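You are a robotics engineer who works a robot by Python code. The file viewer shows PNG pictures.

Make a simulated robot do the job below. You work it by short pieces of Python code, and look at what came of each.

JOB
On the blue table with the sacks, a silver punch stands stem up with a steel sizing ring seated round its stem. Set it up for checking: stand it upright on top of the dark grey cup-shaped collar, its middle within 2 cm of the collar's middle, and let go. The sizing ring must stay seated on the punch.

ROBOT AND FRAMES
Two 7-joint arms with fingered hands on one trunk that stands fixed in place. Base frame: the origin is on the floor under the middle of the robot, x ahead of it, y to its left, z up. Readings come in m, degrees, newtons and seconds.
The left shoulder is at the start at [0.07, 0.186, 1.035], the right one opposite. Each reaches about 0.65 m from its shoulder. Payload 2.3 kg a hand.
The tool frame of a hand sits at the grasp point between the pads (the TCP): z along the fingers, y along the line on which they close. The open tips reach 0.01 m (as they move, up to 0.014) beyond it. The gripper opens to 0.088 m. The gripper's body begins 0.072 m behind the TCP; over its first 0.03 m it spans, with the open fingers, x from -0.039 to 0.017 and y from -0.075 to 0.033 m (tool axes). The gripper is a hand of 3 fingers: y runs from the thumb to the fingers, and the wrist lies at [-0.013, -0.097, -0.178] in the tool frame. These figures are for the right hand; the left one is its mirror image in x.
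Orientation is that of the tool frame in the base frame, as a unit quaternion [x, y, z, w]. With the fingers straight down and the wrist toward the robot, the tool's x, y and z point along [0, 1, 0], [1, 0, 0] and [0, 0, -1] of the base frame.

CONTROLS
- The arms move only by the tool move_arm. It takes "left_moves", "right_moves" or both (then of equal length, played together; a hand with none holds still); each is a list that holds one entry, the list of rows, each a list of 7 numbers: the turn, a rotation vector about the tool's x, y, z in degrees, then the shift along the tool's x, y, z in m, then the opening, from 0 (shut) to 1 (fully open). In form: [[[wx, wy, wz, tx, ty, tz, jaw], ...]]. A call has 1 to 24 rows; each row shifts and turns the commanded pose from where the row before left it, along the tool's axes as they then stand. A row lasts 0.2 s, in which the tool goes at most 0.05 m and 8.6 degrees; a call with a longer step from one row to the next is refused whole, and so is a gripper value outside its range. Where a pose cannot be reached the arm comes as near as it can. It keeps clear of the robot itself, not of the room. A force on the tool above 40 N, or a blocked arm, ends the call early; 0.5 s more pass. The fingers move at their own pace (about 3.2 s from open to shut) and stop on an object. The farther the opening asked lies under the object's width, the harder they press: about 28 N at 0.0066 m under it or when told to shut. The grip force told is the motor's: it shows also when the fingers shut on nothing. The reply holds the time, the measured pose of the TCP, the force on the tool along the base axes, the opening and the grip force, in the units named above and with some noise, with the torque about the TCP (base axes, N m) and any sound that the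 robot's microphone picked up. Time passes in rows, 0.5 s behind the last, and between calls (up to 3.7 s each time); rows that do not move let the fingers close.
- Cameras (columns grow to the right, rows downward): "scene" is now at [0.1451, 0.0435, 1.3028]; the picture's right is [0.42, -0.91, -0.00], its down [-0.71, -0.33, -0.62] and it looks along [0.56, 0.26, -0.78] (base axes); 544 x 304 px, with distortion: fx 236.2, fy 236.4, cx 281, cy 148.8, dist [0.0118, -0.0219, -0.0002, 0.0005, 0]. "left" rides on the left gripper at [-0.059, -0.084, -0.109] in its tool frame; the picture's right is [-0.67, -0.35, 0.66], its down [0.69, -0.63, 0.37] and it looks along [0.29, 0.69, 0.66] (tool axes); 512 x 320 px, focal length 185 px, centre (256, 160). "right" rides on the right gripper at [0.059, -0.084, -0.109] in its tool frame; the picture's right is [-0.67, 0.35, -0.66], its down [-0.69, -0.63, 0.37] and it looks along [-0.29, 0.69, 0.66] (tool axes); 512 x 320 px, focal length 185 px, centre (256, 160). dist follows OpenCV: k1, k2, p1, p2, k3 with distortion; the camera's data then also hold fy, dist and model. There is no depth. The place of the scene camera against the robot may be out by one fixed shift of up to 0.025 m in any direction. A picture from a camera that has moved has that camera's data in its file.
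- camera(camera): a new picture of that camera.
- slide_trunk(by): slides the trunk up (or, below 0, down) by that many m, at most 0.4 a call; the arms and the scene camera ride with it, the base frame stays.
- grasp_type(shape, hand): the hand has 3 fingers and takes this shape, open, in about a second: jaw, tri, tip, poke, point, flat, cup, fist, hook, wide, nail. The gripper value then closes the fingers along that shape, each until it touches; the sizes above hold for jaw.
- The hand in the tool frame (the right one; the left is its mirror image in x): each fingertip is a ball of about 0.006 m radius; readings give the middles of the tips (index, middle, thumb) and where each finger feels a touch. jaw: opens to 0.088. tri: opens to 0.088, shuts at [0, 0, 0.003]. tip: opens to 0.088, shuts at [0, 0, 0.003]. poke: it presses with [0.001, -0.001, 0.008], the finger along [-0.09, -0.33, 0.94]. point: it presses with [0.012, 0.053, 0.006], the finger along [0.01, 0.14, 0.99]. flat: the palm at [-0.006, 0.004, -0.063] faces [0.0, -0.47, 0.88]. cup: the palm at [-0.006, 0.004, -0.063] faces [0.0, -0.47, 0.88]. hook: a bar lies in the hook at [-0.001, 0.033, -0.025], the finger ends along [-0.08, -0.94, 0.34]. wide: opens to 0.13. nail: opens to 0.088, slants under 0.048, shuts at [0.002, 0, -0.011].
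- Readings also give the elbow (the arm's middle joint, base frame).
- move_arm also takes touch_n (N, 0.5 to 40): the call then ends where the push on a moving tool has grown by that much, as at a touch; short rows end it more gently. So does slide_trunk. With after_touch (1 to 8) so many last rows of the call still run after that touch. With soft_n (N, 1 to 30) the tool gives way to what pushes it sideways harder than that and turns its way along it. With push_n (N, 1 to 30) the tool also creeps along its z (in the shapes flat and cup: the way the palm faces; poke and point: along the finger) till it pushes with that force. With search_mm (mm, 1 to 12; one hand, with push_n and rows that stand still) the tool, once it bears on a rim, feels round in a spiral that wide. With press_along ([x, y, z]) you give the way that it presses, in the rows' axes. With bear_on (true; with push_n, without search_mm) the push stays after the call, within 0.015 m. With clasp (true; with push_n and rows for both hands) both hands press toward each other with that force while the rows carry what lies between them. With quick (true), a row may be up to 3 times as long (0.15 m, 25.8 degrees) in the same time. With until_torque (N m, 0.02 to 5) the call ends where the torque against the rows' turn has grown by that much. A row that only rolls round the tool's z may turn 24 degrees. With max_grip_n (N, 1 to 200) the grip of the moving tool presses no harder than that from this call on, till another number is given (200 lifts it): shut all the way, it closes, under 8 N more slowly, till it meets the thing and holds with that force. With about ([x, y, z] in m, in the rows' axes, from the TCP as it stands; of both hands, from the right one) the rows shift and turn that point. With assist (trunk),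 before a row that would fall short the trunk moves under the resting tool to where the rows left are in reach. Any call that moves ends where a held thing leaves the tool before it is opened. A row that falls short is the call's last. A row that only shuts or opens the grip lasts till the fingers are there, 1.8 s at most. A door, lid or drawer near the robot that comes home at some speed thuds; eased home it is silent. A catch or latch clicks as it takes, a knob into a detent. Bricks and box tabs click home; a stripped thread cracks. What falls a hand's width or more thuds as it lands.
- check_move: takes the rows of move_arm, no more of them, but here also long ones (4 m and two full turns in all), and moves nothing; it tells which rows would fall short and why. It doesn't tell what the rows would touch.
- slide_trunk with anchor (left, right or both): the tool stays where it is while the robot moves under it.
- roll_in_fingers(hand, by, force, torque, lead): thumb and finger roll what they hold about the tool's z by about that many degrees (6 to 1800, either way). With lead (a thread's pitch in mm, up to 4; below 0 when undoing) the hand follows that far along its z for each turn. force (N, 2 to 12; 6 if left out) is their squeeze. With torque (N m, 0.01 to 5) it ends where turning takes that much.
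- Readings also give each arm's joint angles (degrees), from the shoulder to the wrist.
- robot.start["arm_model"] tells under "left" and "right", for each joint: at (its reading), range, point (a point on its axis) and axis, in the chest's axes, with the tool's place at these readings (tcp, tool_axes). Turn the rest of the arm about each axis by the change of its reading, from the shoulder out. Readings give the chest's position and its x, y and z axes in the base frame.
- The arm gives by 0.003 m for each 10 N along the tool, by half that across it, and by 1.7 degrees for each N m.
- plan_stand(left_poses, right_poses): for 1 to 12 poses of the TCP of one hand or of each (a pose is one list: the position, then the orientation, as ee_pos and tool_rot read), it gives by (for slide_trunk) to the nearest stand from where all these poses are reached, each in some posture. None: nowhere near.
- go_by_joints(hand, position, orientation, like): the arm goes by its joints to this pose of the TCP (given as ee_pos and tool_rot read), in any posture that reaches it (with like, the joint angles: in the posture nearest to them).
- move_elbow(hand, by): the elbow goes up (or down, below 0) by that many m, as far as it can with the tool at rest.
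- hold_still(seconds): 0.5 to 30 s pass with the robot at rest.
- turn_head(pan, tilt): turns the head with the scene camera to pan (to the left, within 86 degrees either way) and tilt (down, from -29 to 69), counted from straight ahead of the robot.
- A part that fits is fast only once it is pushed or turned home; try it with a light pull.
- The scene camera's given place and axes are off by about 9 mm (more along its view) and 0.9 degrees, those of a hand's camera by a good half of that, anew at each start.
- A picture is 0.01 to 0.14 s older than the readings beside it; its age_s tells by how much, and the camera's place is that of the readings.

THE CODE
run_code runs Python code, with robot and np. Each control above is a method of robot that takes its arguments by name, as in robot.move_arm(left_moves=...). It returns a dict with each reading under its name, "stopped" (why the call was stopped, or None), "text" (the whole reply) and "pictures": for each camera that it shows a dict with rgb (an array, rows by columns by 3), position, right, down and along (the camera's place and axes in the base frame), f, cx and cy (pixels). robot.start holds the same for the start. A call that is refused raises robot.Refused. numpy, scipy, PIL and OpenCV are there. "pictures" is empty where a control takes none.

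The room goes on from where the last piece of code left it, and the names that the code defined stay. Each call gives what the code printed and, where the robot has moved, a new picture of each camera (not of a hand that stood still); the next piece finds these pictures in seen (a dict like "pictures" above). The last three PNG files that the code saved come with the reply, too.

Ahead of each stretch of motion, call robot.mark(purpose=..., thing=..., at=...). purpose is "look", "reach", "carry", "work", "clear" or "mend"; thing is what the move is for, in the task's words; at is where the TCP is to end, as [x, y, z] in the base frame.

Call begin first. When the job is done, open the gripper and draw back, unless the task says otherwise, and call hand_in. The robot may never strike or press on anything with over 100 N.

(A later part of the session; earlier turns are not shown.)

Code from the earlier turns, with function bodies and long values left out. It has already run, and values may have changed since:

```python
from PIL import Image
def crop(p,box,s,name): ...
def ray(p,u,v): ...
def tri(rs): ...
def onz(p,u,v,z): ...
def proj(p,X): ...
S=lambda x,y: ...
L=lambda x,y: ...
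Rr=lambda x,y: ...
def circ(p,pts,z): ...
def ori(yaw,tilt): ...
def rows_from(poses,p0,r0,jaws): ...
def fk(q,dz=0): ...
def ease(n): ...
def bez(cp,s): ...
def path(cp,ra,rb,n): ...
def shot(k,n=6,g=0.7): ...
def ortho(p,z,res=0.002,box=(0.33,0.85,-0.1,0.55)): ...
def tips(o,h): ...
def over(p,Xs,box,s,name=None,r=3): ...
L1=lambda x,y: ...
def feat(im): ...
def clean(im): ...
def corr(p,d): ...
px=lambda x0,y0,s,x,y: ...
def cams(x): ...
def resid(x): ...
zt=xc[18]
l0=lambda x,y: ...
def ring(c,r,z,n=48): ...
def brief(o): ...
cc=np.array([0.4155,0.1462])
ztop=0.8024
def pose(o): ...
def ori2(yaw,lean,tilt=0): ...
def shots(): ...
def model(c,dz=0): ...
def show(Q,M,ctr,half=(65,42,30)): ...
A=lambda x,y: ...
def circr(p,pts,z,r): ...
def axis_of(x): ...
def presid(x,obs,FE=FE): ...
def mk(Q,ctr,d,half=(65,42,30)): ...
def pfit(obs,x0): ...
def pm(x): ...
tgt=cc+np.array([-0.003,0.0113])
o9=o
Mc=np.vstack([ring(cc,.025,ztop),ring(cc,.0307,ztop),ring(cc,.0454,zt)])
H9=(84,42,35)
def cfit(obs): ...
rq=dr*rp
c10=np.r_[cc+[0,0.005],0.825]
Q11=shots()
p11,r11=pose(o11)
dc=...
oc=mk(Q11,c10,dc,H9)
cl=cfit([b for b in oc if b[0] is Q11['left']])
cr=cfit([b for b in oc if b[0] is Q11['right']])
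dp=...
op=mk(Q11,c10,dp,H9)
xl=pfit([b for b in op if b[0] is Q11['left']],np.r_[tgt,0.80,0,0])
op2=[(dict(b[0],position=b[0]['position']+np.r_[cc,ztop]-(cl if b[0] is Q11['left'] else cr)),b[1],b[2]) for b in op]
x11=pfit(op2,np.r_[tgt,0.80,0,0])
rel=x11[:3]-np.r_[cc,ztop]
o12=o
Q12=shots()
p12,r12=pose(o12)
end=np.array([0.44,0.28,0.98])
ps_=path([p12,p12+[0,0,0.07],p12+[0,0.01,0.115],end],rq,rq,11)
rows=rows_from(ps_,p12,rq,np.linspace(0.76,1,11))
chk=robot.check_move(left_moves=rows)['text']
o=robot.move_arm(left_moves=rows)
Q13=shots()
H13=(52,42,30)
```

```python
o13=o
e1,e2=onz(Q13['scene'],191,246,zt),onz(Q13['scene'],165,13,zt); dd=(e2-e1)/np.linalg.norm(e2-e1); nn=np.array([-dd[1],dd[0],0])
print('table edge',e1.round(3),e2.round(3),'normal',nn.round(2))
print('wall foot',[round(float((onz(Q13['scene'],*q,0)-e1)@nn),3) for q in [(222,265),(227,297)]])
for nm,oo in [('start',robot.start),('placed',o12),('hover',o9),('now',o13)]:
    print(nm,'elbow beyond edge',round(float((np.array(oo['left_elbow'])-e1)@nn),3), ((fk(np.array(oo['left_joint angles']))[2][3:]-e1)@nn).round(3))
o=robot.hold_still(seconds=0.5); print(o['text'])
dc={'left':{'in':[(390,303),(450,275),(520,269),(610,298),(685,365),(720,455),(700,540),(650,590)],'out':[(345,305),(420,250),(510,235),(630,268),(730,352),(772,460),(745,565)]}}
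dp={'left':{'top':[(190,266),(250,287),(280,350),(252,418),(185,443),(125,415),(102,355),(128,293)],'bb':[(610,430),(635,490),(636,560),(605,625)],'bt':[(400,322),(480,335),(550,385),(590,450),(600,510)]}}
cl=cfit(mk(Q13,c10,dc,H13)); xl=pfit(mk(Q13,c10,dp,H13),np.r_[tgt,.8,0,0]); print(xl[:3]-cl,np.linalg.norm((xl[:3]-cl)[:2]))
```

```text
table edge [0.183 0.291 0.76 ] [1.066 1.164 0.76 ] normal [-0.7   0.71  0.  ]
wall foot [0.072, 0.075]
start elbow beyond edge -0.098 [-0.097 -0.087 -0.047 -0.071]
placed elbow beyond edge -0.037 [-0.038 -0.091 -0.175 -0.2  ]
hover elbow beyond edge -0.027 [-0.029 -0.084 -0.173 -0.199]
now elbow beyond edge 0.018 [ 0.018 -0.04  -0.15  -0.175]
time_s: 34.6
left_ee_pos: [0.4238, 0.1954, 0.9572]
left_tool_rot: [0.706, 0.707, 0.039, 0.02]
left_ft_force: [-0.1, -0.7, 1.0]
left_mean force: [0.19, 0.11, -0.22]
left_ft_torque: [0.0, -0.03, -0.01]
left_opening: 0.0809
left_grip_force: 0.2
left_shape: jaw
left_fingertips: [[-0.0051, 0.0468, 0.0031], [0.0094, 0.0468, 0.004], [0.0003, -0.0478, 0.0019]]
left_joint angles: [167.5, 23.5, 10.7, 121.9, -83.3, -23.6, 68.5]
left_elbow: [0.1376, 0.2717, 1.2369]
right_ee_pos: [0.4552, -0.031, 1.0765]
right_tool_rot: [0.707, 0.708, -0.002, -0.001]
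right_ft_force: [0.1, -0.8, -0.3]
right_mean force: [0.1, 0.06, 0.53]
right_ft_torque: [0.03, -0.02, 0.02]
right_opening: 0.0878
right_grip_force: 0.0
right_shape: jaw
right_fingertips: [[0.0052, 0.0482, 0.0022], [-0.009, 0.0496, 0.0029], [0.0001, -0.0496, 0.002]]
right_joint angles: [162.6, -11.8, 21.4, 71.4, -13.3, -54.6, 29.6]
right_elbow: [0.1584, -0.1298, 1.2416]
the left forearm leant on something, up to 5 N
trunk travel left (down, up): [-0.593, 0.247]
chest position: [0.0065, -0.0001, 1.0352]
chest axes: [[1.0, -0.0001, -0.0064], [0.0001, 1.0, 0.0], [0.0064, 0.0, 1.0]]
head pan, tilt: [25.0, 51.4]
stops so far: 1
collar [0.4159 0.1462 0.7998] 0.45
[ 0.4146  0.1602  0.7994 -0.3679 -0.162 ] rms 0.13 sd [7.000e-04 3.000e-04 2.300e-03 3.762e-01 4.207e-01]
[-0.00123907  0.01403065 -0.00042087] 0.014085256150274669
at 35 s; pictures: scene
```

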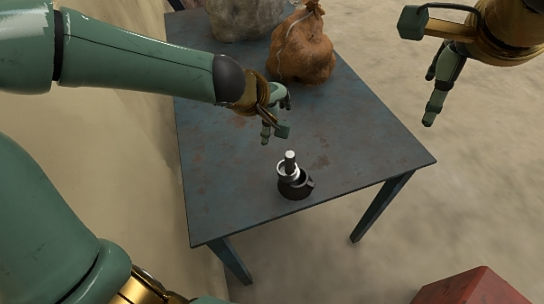

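```python
p13,r13=pose(o); end=np.array([0.515,0.19,0.962])
rows=rows_from(path([p13,p13+[0.04,-0.008,0],end],r13,r13,8),p13,r13,1)
chk=robot.check_move(left_moves=rows)['text']; print(chk); assert chk.startswith('every')
robot.mark(purpose='mend',thing='left arm off the wall',at=end.tolist())
o=robot.move_arm(left_moves=rows); brief(o)
print('elbow beyond edge',(np.array(o['left_elbow'])-e1)@nn)
o=robot.hold_still(seconds=1); brief(o)
Q14=shots()
M14=np.vstack([pm(np.r_[x11[:3],0,0]),Mc])[::2]
over(Q14['right'],M14,(0,130,90,225),9,'a.png',2); over(Q14['scene'],M14,(262,140,326,204),13,'b.png',2)
Image.fromarray(np.vstack([robot.start['pictures']['scene']['rgb'],Q14['scene']['raw'].astype(np.uint8)])).resize((1088,1216),Image.BICUBIC).save('c.png')
```

```text
every row is in reach
left fingertips at the last pose, as now bent (base frame): [[0.563, 0.186, 0.962], [0.563, 0.2, 0.961], [0.468, 0.191, 0.955]]
None time_s: 36.4
left_ee_pos: [0.5156, 0.1914, 0.9606]
left_tool_rot: [0.707, 0.706, 0.038, 0.02]
left_ft_force: [-0.5, 0.1, -0.6]
left_ft_torque: [-0.01, 0.02, -0.01]
left_opening: 0.0854
left_grip_force: 0.0
left_shape: jaw
left_fingertips: [[-0.0052, 0.0491, 0.0019], [0.0092, 0.0509, 0.0044], [-0.0001, -0.0503, 0.0012]]
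left_joint angles: [145.4, 23.0, 23.4, 90.5, -67.7, -31.8, 46.3]
left_elbow: [0.2087, 0.267, 1.1995]
left joints allow a turn about the tool's z of: [70.0, -90.0]
the left forearm leant on something, up to 5 N
stops so far: 1
elbow beyond edge -0.03480767204117556
None time_s: 37.4
left_ee_pos: [0.5155, 0.1916, 0.9607]
left_tool_rot: [0.706, 0.707, 0.039, 0.019]
left_ft_force: [-0.5, -0.4, 0.1]
left_mean force: [-0.21, 0.14, -0.02]
left_ft_torque: [0.03, -0.01, -0.02]
left_opening: 0.0854
left_grip_force: 0.1
left_shape: jaw
left_fingertips: [[-0.0052, 0.0491, 0.0019], [0.0092, 0.0509, 0.0044], [-0.0001, -0.0503, 0.0012]]
left_joint angles: [145.5, 23.0, 23.3, 90.6, -67.9, -31.6, 46.5]
left_elbow: [0.2102, 0.2664, 1.1989]
stops so far: 1
at 37 s; pictures: scene, left, a.png, b.png, c.png
```

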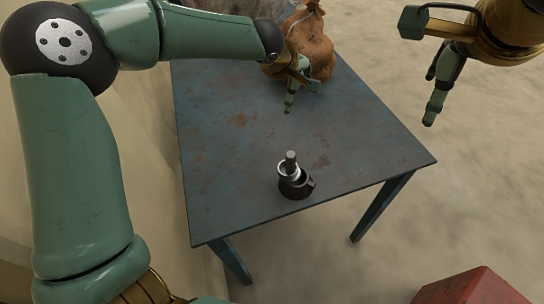

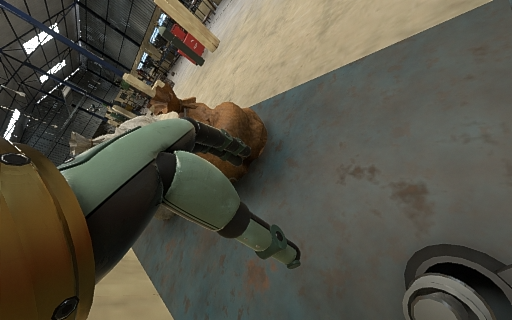

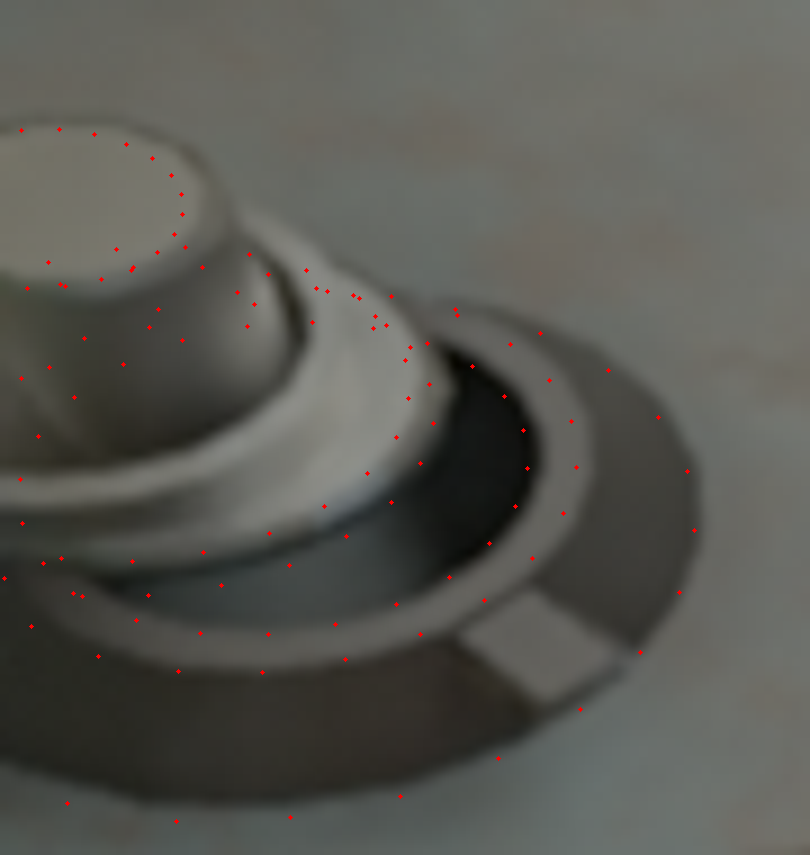

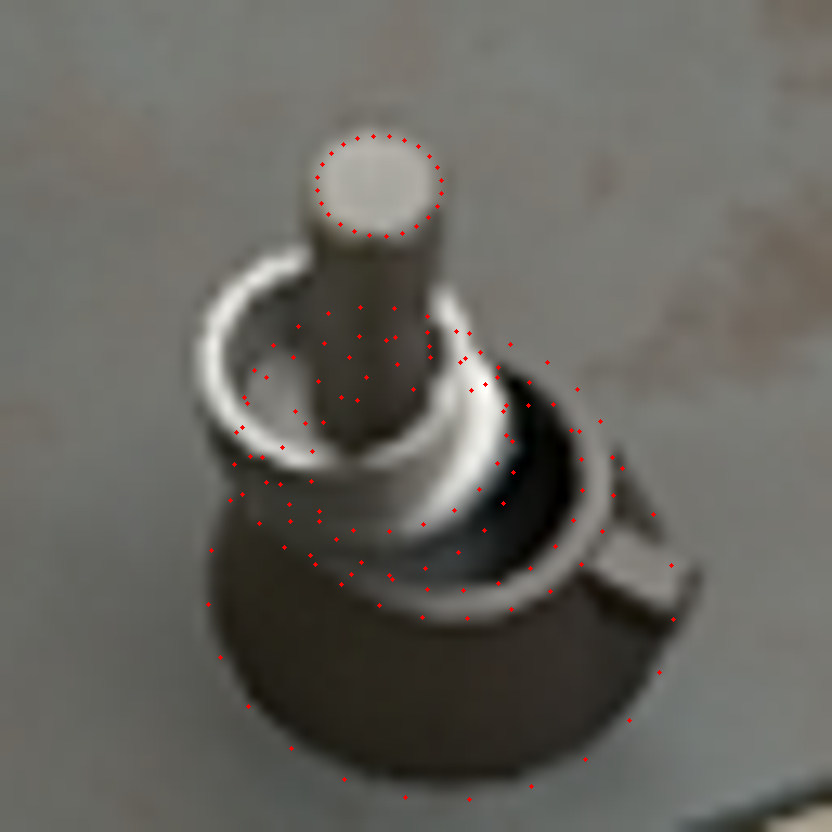

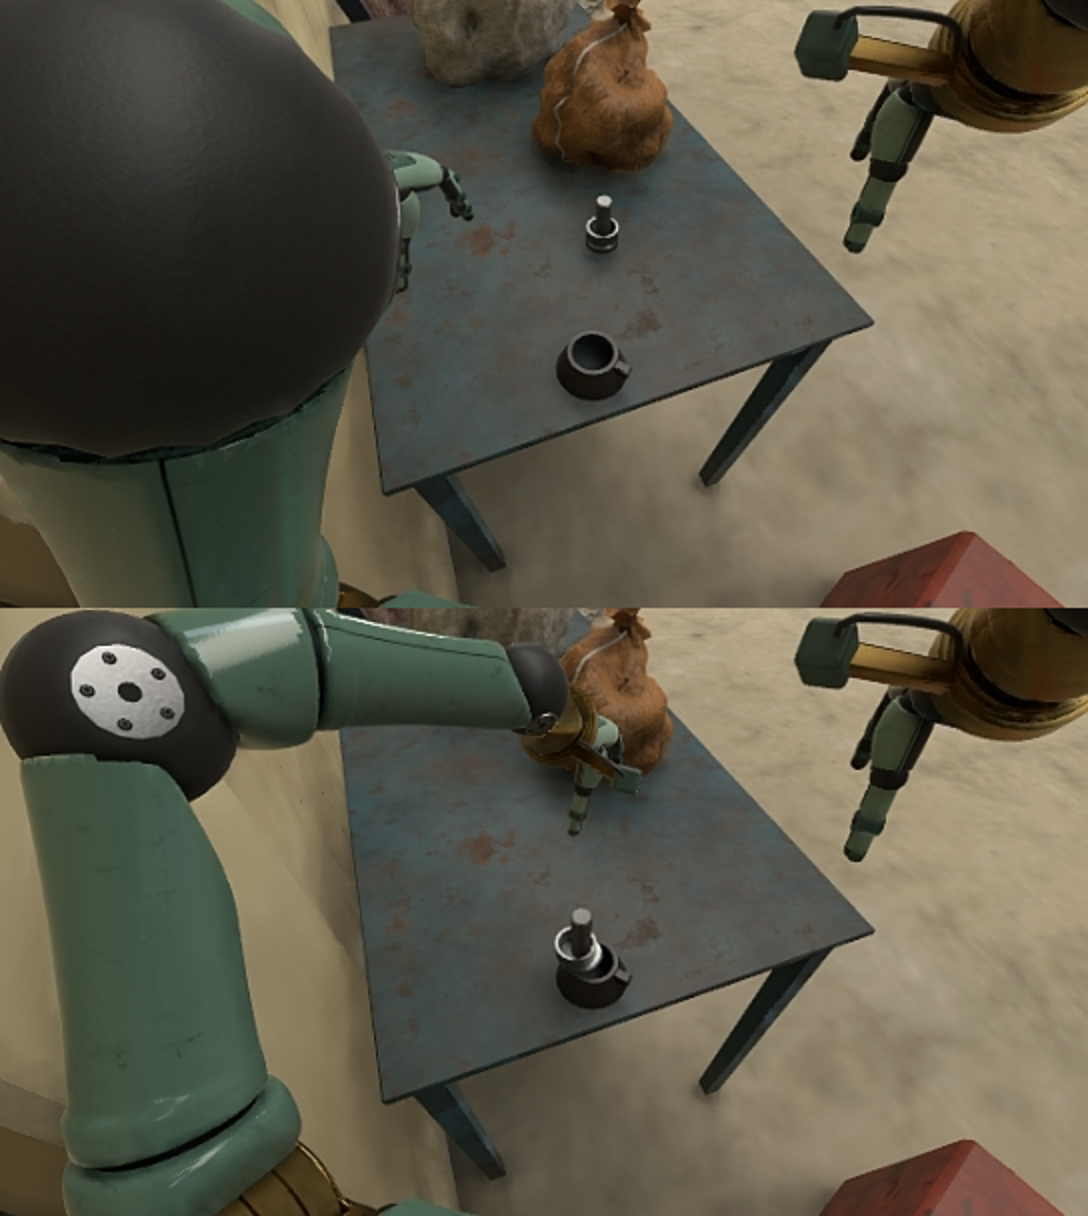

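Request:
hand_in()

```text
Handed in.
```

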